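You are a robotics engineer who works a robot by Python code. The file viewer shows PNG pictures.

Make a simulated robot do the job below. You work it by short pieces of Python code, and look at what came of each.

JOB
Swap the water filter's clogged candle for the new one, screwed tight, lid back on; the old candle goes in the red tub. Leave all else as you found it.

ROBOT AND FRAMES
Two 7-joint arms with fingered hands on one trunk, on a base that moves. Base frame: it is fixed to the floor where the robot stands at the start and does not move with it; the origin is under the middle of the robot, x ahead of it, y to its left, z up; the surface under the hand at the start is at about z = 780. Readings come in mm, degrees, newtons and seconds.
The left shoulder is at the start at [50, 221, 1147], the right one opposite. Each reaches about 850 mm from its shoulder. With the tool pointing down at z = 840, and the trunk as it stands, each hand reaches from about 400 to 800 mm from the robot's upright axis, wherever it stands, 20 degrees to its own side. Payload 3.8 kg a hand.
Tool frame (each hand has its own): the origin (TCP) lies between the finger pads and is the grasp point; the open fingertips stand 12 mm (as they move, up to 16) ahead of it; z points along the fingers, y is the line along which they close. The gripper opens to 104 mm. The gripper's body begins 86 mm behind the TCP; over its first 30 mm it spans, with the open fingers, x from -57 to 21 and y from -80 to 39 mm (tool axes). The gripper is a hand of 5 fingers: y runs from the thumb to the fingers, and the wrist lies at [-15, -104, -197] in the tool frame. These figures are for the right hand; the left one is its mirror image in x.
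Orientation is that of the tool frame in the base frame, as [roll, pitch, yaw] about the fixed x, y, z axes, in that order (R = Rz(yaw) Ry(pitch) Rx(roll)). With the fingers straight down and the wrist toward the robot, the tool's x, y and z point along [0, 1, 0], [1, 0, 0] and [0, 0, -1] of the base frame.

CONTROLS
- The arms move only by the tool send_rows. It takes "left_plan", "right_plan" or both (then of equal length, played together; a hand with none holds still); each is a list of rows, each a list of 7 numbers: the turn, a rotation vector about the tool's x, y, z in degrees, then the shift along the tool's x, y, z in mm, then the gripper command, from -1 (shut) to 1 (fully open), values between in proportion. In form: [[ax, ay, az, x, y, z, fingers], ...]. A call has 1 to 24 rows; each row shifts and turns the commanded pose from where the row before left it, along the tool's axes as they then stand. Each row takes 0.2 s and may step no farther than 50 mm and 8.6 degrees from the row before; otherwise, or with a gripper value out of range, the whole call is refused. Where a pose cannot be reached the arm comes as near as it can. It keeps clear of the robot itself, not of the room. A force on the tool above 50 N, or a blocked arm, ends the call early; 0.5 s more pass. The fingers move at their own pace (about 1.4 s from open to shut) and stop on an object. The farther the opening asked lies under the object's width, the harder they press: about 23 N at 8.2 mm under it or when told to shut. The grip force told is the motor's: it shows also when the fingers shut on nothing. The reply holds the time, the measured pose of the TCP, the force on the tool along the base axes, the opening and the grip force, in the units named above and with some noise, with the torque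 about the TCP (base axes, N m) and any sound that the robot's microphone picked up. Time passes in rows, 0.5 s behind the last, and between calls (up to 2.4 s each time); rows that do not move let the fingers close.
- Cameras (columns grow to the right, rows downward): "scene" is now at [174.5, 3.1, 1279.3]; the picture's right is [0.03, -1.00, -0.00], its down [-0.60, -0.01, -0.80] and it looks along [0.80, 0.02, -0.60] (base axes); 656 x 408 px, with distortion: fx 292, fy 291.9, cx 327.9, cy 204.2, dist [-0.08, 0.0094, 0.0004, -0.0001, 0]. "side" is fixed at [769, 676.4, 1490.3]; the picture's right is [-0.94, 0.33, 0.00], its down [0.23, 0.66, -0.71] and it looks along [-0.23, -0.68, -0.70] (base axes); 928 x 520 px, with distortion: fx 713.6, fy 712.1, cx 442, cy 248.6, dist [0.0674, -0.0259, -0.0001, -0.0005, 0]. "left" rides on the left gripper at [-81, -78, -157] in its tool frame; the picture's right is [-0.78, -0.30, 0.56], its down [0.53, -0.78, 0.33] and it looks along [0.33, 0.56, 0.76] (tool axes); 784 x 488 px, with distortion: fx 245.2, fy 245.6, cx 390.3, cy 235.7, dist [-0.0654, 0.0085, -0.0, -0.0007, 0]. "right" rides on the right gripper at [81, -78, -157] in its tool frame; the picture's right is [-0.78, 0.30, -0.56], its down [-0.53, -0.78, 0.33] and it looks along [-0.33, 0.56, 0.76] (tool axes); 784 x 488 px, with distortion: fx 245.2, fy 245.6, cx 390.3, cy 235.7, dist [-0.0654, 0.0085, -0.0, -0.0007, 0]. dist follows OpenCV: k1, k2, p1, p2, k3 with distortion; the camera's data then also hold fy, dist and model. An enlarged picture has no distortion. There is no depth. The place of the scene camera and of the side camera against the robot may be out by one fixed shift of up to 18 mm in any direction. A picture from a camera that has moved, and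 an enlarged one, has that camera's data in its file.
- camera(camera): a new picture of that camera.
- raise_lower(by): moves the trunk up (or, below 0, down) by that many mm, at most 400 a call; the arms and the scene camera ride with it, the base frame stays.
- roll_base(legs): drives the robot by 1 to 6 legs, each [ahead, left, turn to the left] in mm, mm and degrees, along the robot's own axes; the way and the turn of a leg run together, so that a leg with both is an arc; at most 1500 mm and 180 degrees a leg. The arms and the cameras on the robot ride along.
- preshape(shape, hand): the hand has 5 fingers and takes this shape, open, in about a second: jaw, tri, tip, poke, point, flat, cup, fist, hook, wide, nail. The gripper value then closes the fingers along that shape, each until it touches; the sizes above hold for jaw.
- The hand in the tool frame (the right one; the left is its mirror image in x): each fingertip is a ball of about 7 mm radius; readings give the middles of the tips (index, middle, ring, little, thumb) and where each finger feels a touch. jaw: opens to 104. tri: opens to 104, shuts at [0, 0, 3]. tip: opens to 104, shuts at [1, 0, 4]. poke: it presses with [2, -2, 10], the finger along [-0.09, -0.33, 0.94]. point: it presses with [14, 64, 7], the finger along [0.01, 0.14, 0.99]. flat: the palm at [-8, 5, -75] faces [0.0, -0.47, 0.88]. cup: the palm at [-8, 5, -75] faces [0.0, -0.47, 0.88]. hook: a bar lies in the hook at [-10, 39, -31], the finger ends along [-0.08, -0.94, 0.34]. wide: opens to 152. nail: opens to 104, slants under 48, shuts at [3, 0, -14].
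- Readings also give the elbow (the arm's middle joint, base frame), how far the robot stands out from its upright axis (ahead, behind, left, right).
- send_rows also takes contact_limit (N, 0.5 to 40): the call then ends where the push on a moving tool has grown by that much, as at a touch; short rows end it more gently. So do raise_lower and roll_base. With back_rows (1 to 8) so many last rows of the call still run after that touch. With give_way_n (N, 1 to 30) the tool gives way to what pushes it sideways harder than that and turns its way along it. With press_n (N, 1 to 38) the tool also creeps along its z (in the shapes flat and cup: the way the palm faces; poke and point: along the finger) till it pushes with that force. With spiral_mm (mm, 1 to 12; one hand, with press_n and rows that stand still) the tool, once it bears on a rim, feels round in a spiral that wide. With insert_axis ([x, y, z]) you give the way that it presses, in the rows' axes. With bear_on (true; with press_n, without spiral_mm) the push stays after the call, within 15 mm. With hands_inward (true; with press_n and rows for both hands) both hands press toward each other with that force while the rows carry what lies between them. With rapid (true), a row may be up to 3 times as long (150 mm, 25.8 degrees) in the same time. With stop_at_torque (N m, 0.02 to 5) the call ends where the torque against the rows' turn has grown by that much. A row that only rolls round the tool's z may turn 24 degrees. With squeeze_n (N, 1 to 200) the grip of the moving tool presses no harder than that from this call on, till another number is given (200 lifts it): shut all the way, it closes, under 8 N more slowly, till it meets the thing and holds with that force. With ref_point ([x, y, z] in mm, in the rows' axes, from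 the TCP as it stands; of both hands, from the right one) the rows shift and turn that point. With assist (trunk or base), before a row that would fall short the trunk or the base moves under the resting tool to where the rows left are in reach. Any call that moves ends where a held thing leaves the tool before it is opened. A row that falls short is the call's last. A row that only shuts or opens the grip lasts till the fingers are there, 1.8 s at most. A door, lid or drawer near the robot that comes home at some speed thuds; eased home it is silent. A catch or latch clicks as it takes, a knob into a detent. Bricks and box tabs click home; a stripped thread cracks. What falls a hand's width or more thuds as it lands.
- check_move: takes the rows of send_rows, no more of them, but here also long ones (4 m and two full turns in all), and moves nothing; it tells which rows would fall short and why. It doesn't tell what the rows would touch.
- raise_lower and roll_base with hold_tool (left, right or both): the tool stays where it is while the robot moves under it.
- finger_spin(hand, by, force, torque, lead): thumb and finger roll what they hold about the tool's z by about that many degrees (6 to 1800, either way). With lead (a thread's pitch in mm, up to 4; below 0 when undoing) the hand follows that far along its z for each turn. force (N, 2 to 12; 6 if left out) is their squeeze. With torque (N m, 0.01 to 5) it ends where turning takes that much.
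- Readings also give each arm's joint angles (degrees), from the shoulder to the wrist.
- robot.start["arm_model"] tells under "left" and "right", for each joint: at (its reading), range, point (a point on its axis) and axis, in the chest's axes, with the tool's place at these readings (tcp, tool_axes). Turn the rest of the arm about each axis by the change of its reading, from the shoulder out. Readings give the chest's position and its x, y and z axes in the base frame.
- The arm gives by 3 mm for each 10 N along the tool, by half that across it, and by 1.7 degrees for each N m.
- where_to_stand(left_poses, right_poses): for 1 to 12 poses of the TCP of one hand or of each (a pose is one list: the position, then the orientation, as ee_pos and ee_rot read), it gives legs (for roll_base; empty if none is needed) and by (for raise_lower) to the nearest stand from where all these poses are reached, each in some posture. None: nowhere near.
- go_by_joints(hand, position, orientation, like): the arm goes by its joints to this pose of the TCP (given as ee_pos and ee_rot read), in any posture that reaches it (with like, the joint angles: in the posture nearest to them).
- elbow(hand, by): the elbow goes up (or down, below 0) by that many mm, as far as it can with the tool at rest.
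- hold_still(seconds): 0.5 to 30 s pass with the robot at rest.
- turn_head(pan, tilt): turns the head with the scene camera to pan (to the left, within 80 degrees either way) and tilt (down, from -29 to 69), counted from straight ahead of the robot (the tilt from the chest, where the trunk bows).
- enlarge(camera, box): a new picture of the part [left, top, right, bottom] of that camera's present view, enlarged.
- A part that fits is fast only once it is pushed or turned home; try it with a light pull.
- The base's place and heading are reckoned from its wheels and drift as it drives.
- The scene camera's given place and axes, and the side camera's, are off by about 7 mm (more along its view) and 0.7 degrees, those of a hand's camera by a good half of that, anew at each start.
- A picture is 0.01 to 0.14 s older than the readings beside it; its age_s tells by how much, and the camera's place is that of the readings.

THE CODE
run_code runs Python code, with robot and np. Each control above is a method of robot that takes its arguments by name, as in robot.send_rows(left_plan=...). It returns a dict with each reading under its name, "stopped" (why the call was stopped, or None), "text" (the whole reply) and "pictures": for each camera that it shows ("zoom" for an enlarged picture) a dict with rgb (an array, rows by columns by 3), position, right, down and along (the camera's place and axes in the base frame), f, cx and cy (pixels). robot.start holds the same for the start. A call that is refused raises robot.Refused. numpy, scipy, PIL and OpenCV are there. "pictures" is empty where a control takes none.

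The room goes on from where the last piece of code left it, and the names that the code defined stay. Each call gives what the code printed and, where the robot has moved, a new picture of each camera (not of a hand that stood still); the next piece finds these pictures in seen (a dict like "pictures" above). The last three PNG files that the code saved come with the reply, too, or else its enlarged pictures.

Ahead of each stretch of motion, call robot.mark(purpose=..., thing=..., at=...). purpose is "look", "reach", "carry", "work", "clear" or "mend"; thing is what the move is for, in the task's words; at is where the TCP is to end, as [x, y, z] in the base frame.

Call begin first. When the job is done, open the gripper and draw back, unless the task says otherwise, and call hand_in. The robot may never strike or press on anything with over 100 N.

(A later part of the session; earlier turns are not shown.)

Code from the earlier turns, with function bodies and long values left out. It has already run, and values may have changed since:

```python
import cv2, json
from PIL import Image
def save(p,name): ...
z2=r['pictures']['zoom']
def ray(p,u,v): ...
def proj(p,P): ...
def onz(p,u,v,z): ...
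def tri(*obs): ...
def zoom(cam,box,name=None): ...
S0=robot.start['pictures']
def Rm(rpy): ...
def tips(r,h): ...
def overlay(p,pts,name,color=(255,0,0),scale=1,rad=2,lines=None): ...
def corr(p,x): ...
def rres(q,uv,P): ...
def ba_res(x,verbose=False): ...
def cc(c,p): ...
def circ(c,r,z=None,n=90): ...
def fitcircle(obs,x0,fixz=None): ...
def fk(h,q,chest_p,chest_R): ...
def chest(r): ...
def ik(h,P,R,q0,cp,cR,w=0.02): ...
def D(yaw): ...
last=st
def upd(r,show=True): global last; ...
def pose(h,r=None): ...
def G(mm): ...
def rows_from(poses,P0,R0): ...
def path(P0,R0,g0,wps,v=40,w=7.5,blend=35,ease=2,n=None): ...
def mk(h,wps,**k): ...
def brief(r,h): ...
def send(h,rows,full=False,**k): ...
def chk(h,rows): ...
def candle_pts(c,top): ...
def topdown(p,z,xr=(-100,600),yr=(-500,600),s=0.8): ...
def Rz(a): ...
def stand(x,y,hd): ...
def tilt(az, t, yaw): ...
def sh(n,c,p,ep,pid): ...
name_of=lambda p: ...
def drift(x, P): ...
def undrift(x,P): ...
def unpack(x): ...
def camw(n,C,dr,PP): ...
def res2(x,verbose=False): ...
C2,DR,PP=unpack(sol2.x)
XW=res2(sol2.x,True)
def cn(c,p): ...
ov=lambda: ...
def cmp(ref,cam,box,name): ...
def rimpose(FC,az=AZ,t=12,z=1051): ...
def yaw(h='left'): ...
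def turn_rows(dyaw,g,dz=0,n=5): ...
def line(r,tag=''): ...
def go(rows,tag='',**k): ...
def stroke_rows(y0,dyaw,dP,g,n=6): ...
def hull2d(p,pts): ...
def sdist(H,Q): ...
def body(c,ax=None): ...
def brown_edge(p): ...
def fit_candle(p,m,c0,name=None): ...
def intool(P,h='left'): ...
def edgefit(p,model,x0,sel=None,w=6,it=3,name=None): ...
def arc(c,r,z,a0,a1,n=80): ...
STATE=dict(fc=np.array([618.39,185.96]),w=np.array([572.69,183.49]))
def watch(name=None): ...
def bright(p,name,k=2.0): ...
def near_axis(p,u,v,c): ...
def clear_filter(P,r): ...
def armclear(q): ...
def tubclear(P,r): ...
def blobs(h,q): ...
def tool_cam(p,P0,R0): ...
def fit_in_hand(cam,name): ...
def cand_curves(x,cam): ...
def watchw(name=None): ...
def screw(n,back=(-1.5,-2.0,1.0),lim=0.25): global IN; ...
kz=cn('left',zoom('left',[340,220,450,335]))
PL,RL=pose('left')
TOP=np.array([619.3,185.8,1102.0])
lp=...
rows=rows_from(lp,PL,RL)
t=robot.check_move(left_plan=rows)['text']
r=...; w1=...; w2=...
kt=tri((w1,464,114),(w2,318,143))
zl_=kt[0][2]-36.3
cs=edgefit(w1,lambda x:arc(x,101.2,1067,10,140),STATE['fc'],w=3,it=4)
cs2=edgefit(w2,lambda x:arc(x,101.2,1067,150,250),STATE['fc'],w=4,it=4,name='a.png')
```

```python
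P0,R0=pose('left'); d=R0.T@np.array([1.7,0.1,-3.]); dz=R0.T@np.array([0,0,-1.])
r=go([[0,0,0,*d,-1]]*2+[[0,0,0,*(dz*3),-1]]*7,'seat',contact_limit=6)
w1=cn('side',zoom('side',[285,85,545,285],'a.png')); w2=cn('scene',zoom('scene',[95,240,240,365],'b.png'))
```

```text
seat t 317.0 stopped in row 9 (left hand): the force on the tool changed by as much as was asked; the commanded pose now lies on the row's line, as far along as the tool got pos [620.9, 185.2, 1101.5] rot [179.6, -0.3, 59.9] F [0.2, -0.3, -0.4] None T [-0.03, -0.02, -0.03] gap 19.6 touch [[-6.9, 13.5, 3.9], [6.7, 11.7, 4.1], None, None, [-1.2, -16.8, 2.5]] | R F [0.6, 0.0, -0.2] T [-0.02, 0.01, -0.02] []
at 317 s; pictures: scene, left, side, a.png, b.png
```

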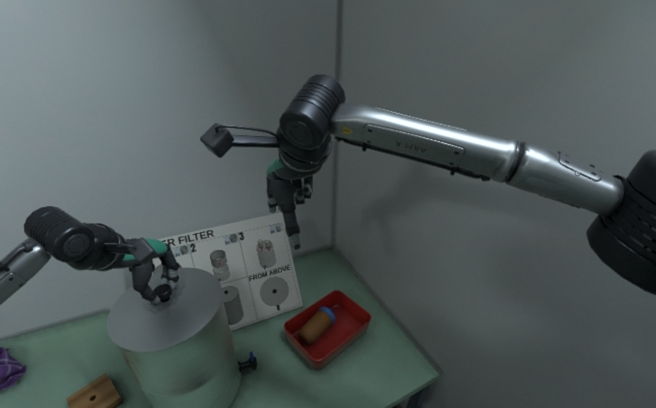

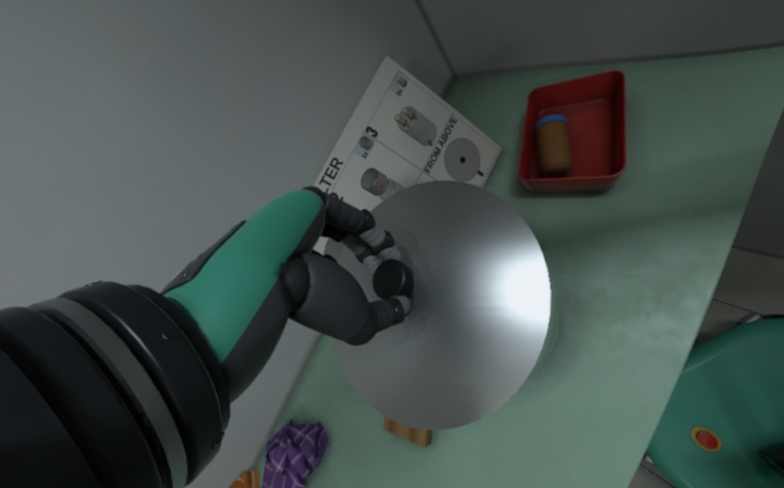

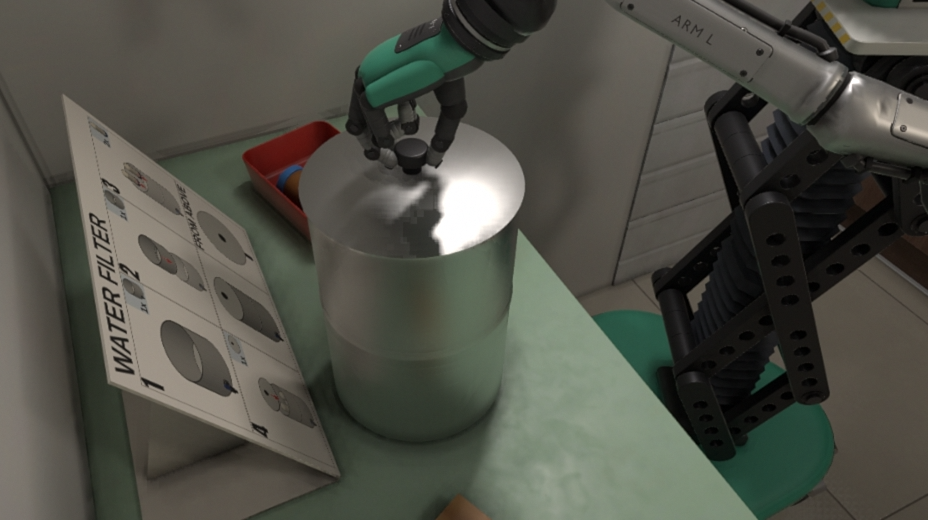

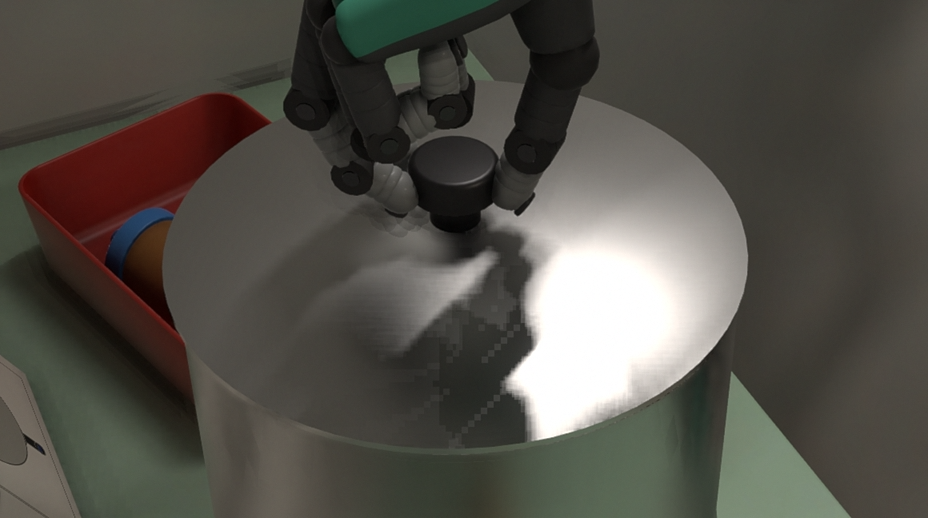

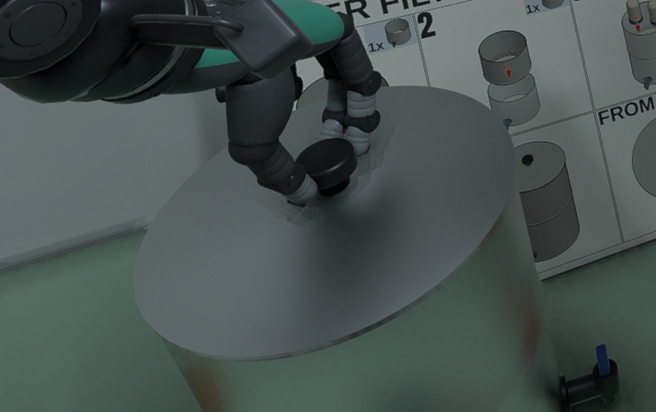

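```python
robot.mark(purpose="work",thing="filter lid",at=[620.9,185.2,1100])
r=go([[0,0,0,0,0,0,-1]]*3,'press',press_n=9); print(r['text'].splitlines()[-2:])
HOME=np.array([520,400,1190.])
robot.mark(purpose="clear",thing="filter lid",at=HOME.tolist())
r=go([[0,0,0,0,0,0,G(56)]],'open')
PL,RL=pose('left')
lp=path(PL,RL,G(56),[(PL+[0,0,55],RL,G(64)),(HOME,D(70),1.0)],v=36,w=7,blend=22)
rows=rows_from(lp,PL,RL); t=robot.check_move(left_plan=rows)['text']; print(t)
if 'every row is in reach' in t and r['left_finger_gap']>48:
    r=go(rows,'clear')
y1=cn('side',zoom('side',[230,95,600,455],'a.png')); y2=cn('scene',zoom('scene',[50,200,400,408],'b.png')); y3=cn('right',zoom('right',[20,70,420,350],'c.png'))
```

```text
press t 317.8 None pos [620.9, 185.1, 1101.0] rot [179.8, -0.3, 59.9] F [-0.4, 0.6, 7.1] [0.17, 0.11, 4.09] T [-0.01, 0.01, -0.01] gap 19.2 touch [[-6.9, 13.5, 3.8], [7.6, 11.4, 3.7], None, None, [0.1, -17.6, 2.3]] | R F [0.6, -0.3, 0.0] T [0.02, -0.02, 0.01] []
['chest axes: [[0.9251, -0.3796, -0.0021], [0.3796, 0.9251, 0.0002], [0.0018, -0.001, 1.0]]', 'head pan, tilt: [1.5, 28.8]']
open t 320.5 None pos [621.4, 185.1, 1101.1] rot [179.8, -0.3, 59.9] F [0.6, -0.7, 0.0] [-0.07, -0.07, 0.04] T [0.01, 0.01, -0.04] gap 55.6 touch None | R F [-1.0, -0.3, 0.5] T [-0.01, 0.0, 0.01] []
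every row is in reach
left fingertips at the last pose, as now bent (base frame): [[550.0, 380.0, 1181.0], [556.0, 397.0, 1181.0], [522.0, 427.0, 1240.0], [525.0, 437.0, 1248.0], [486.0, 413.0, 1183.0]]
clear t 323.2 None pos [518.8, 403.5, 1186.7] rot [-179.7, 0.2, 69.9] F [0.1, -0.2, -0.6] None T [0.02, -0.02, -0.01] gap 100.4 touch None | R F [-0.2, 0.1, -0.5] T [0.0, -0.02, -0.03] []
at 323 s; pictures: scene, left, side, a.png, b.png, c.png
```

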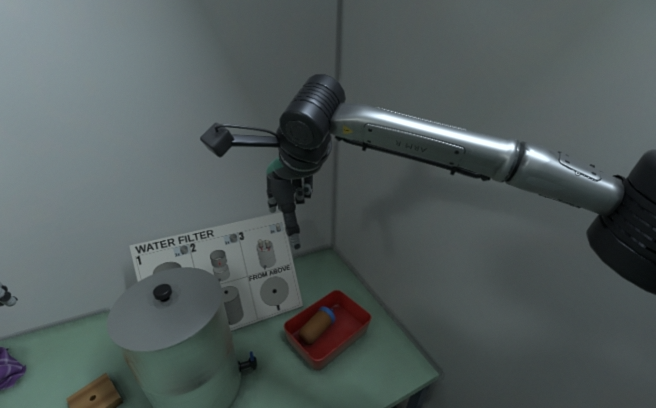

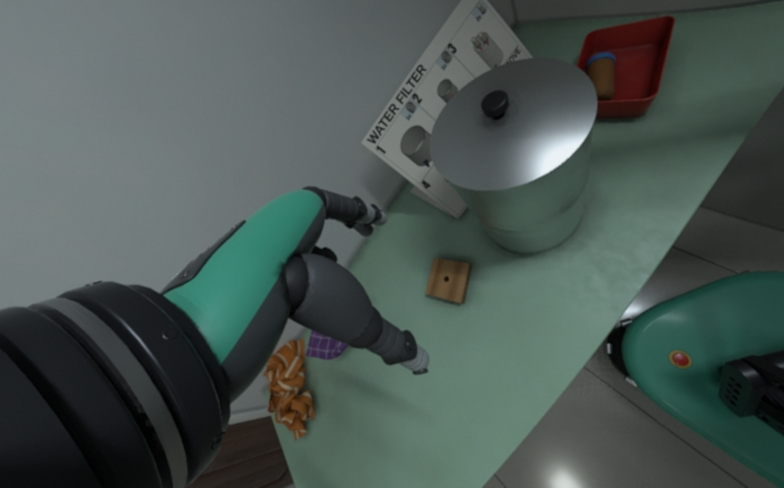

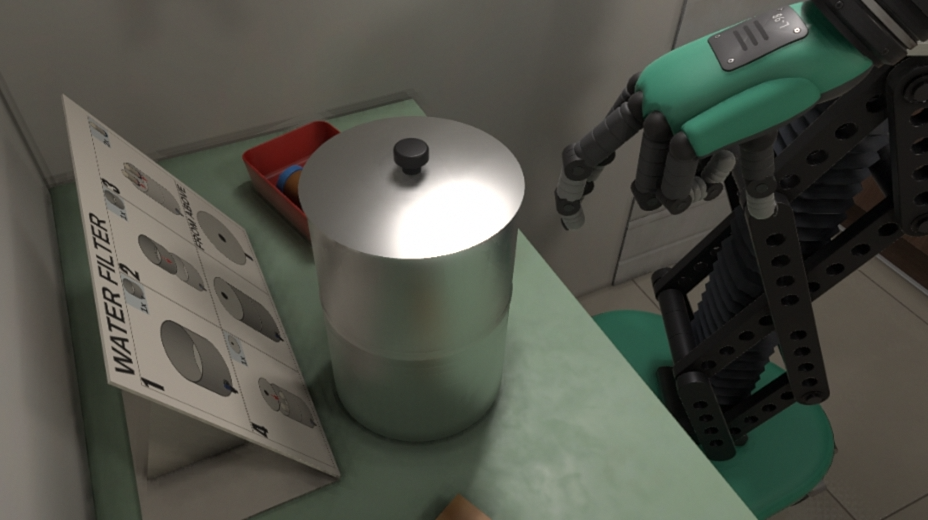

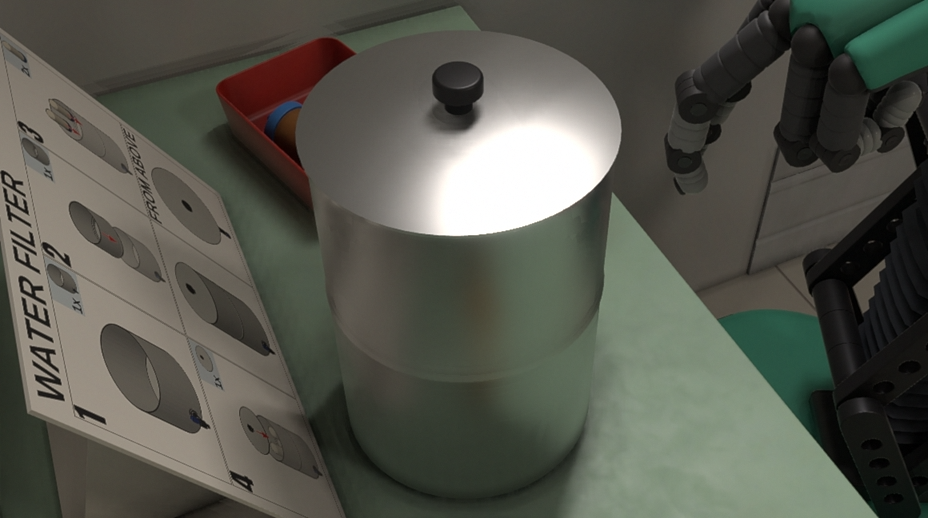

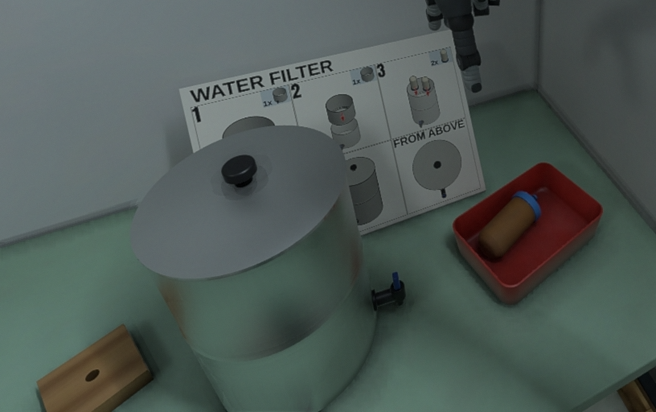

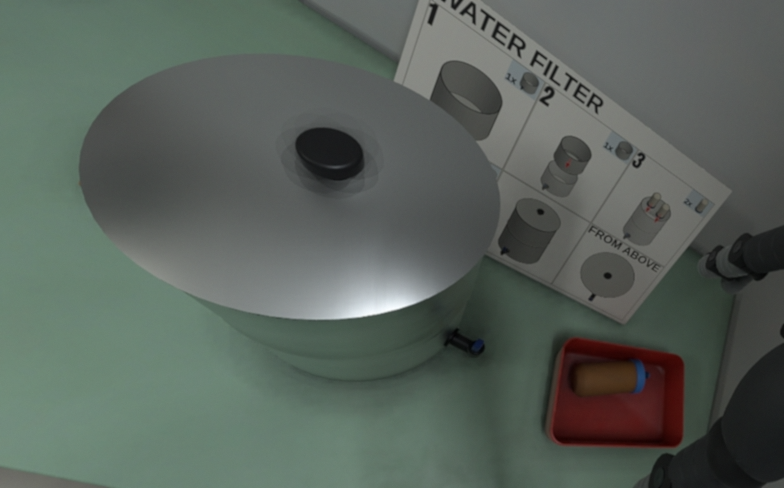

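```python
np.set_printoptions(precision=2,suppress=True)
a0=cn('side',z2); a1=cn('side',zoom('side',[50,80,370,500]))
l0=edgefit(a0,lambda x:arc(x,x[2],1069,0,359,200),[609.4,193.6,103],w=6,it=4); l1=edgefit(a1,lambda x:arc(x,x[2],1069,0,359,200),[618,186,103],w=6,it=4)
print('lid start',l0,'now',l1,'shift',l1-l0,'chamber shift',STATE['fc']-[610.29,194.55])
print('knob now',tri((y1,458,76),(y2,238,166)),'start',undrift(DR,XW['knobtop']))
print('tap now',tri((y2,395,274),(y3,479,345)),'start',undrift(DR,XW['tap']))
g0=cv2.cvtColor(S0['side']['rgb'],cv2.COLOR_RGB2GRAY); g1_=cv2.cvtColor(seen['side']['rgb'],cv2.COLOR_RGB2GRAY)
Image.fromarray(np.dstack([g0,g1_,g1_])).save('a.png')
```

```text
lid start [609.32 191.01 103.82] now [618.89 183.24 103.86] shift [ 9.56 -7.77  0.04] chamber shift [ 8.17 -7.75]
knob now (array([ 618.78,  186.06, 1105.74]), [0.4, 0.4]) start [ 609.45  193.61 1106.75]
tap now (array([611.89,  51.8 , 864.52]), [1.0, 1.0]) start [622.95  60.41 853.79]
at 323 s; pictures: a.png
```

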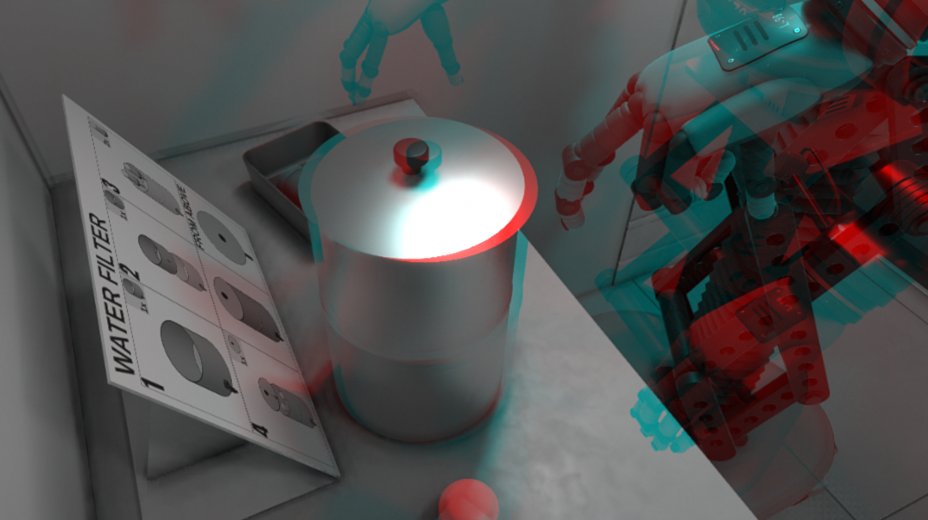

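Request:
hand_in()

```text
Handed in.
```

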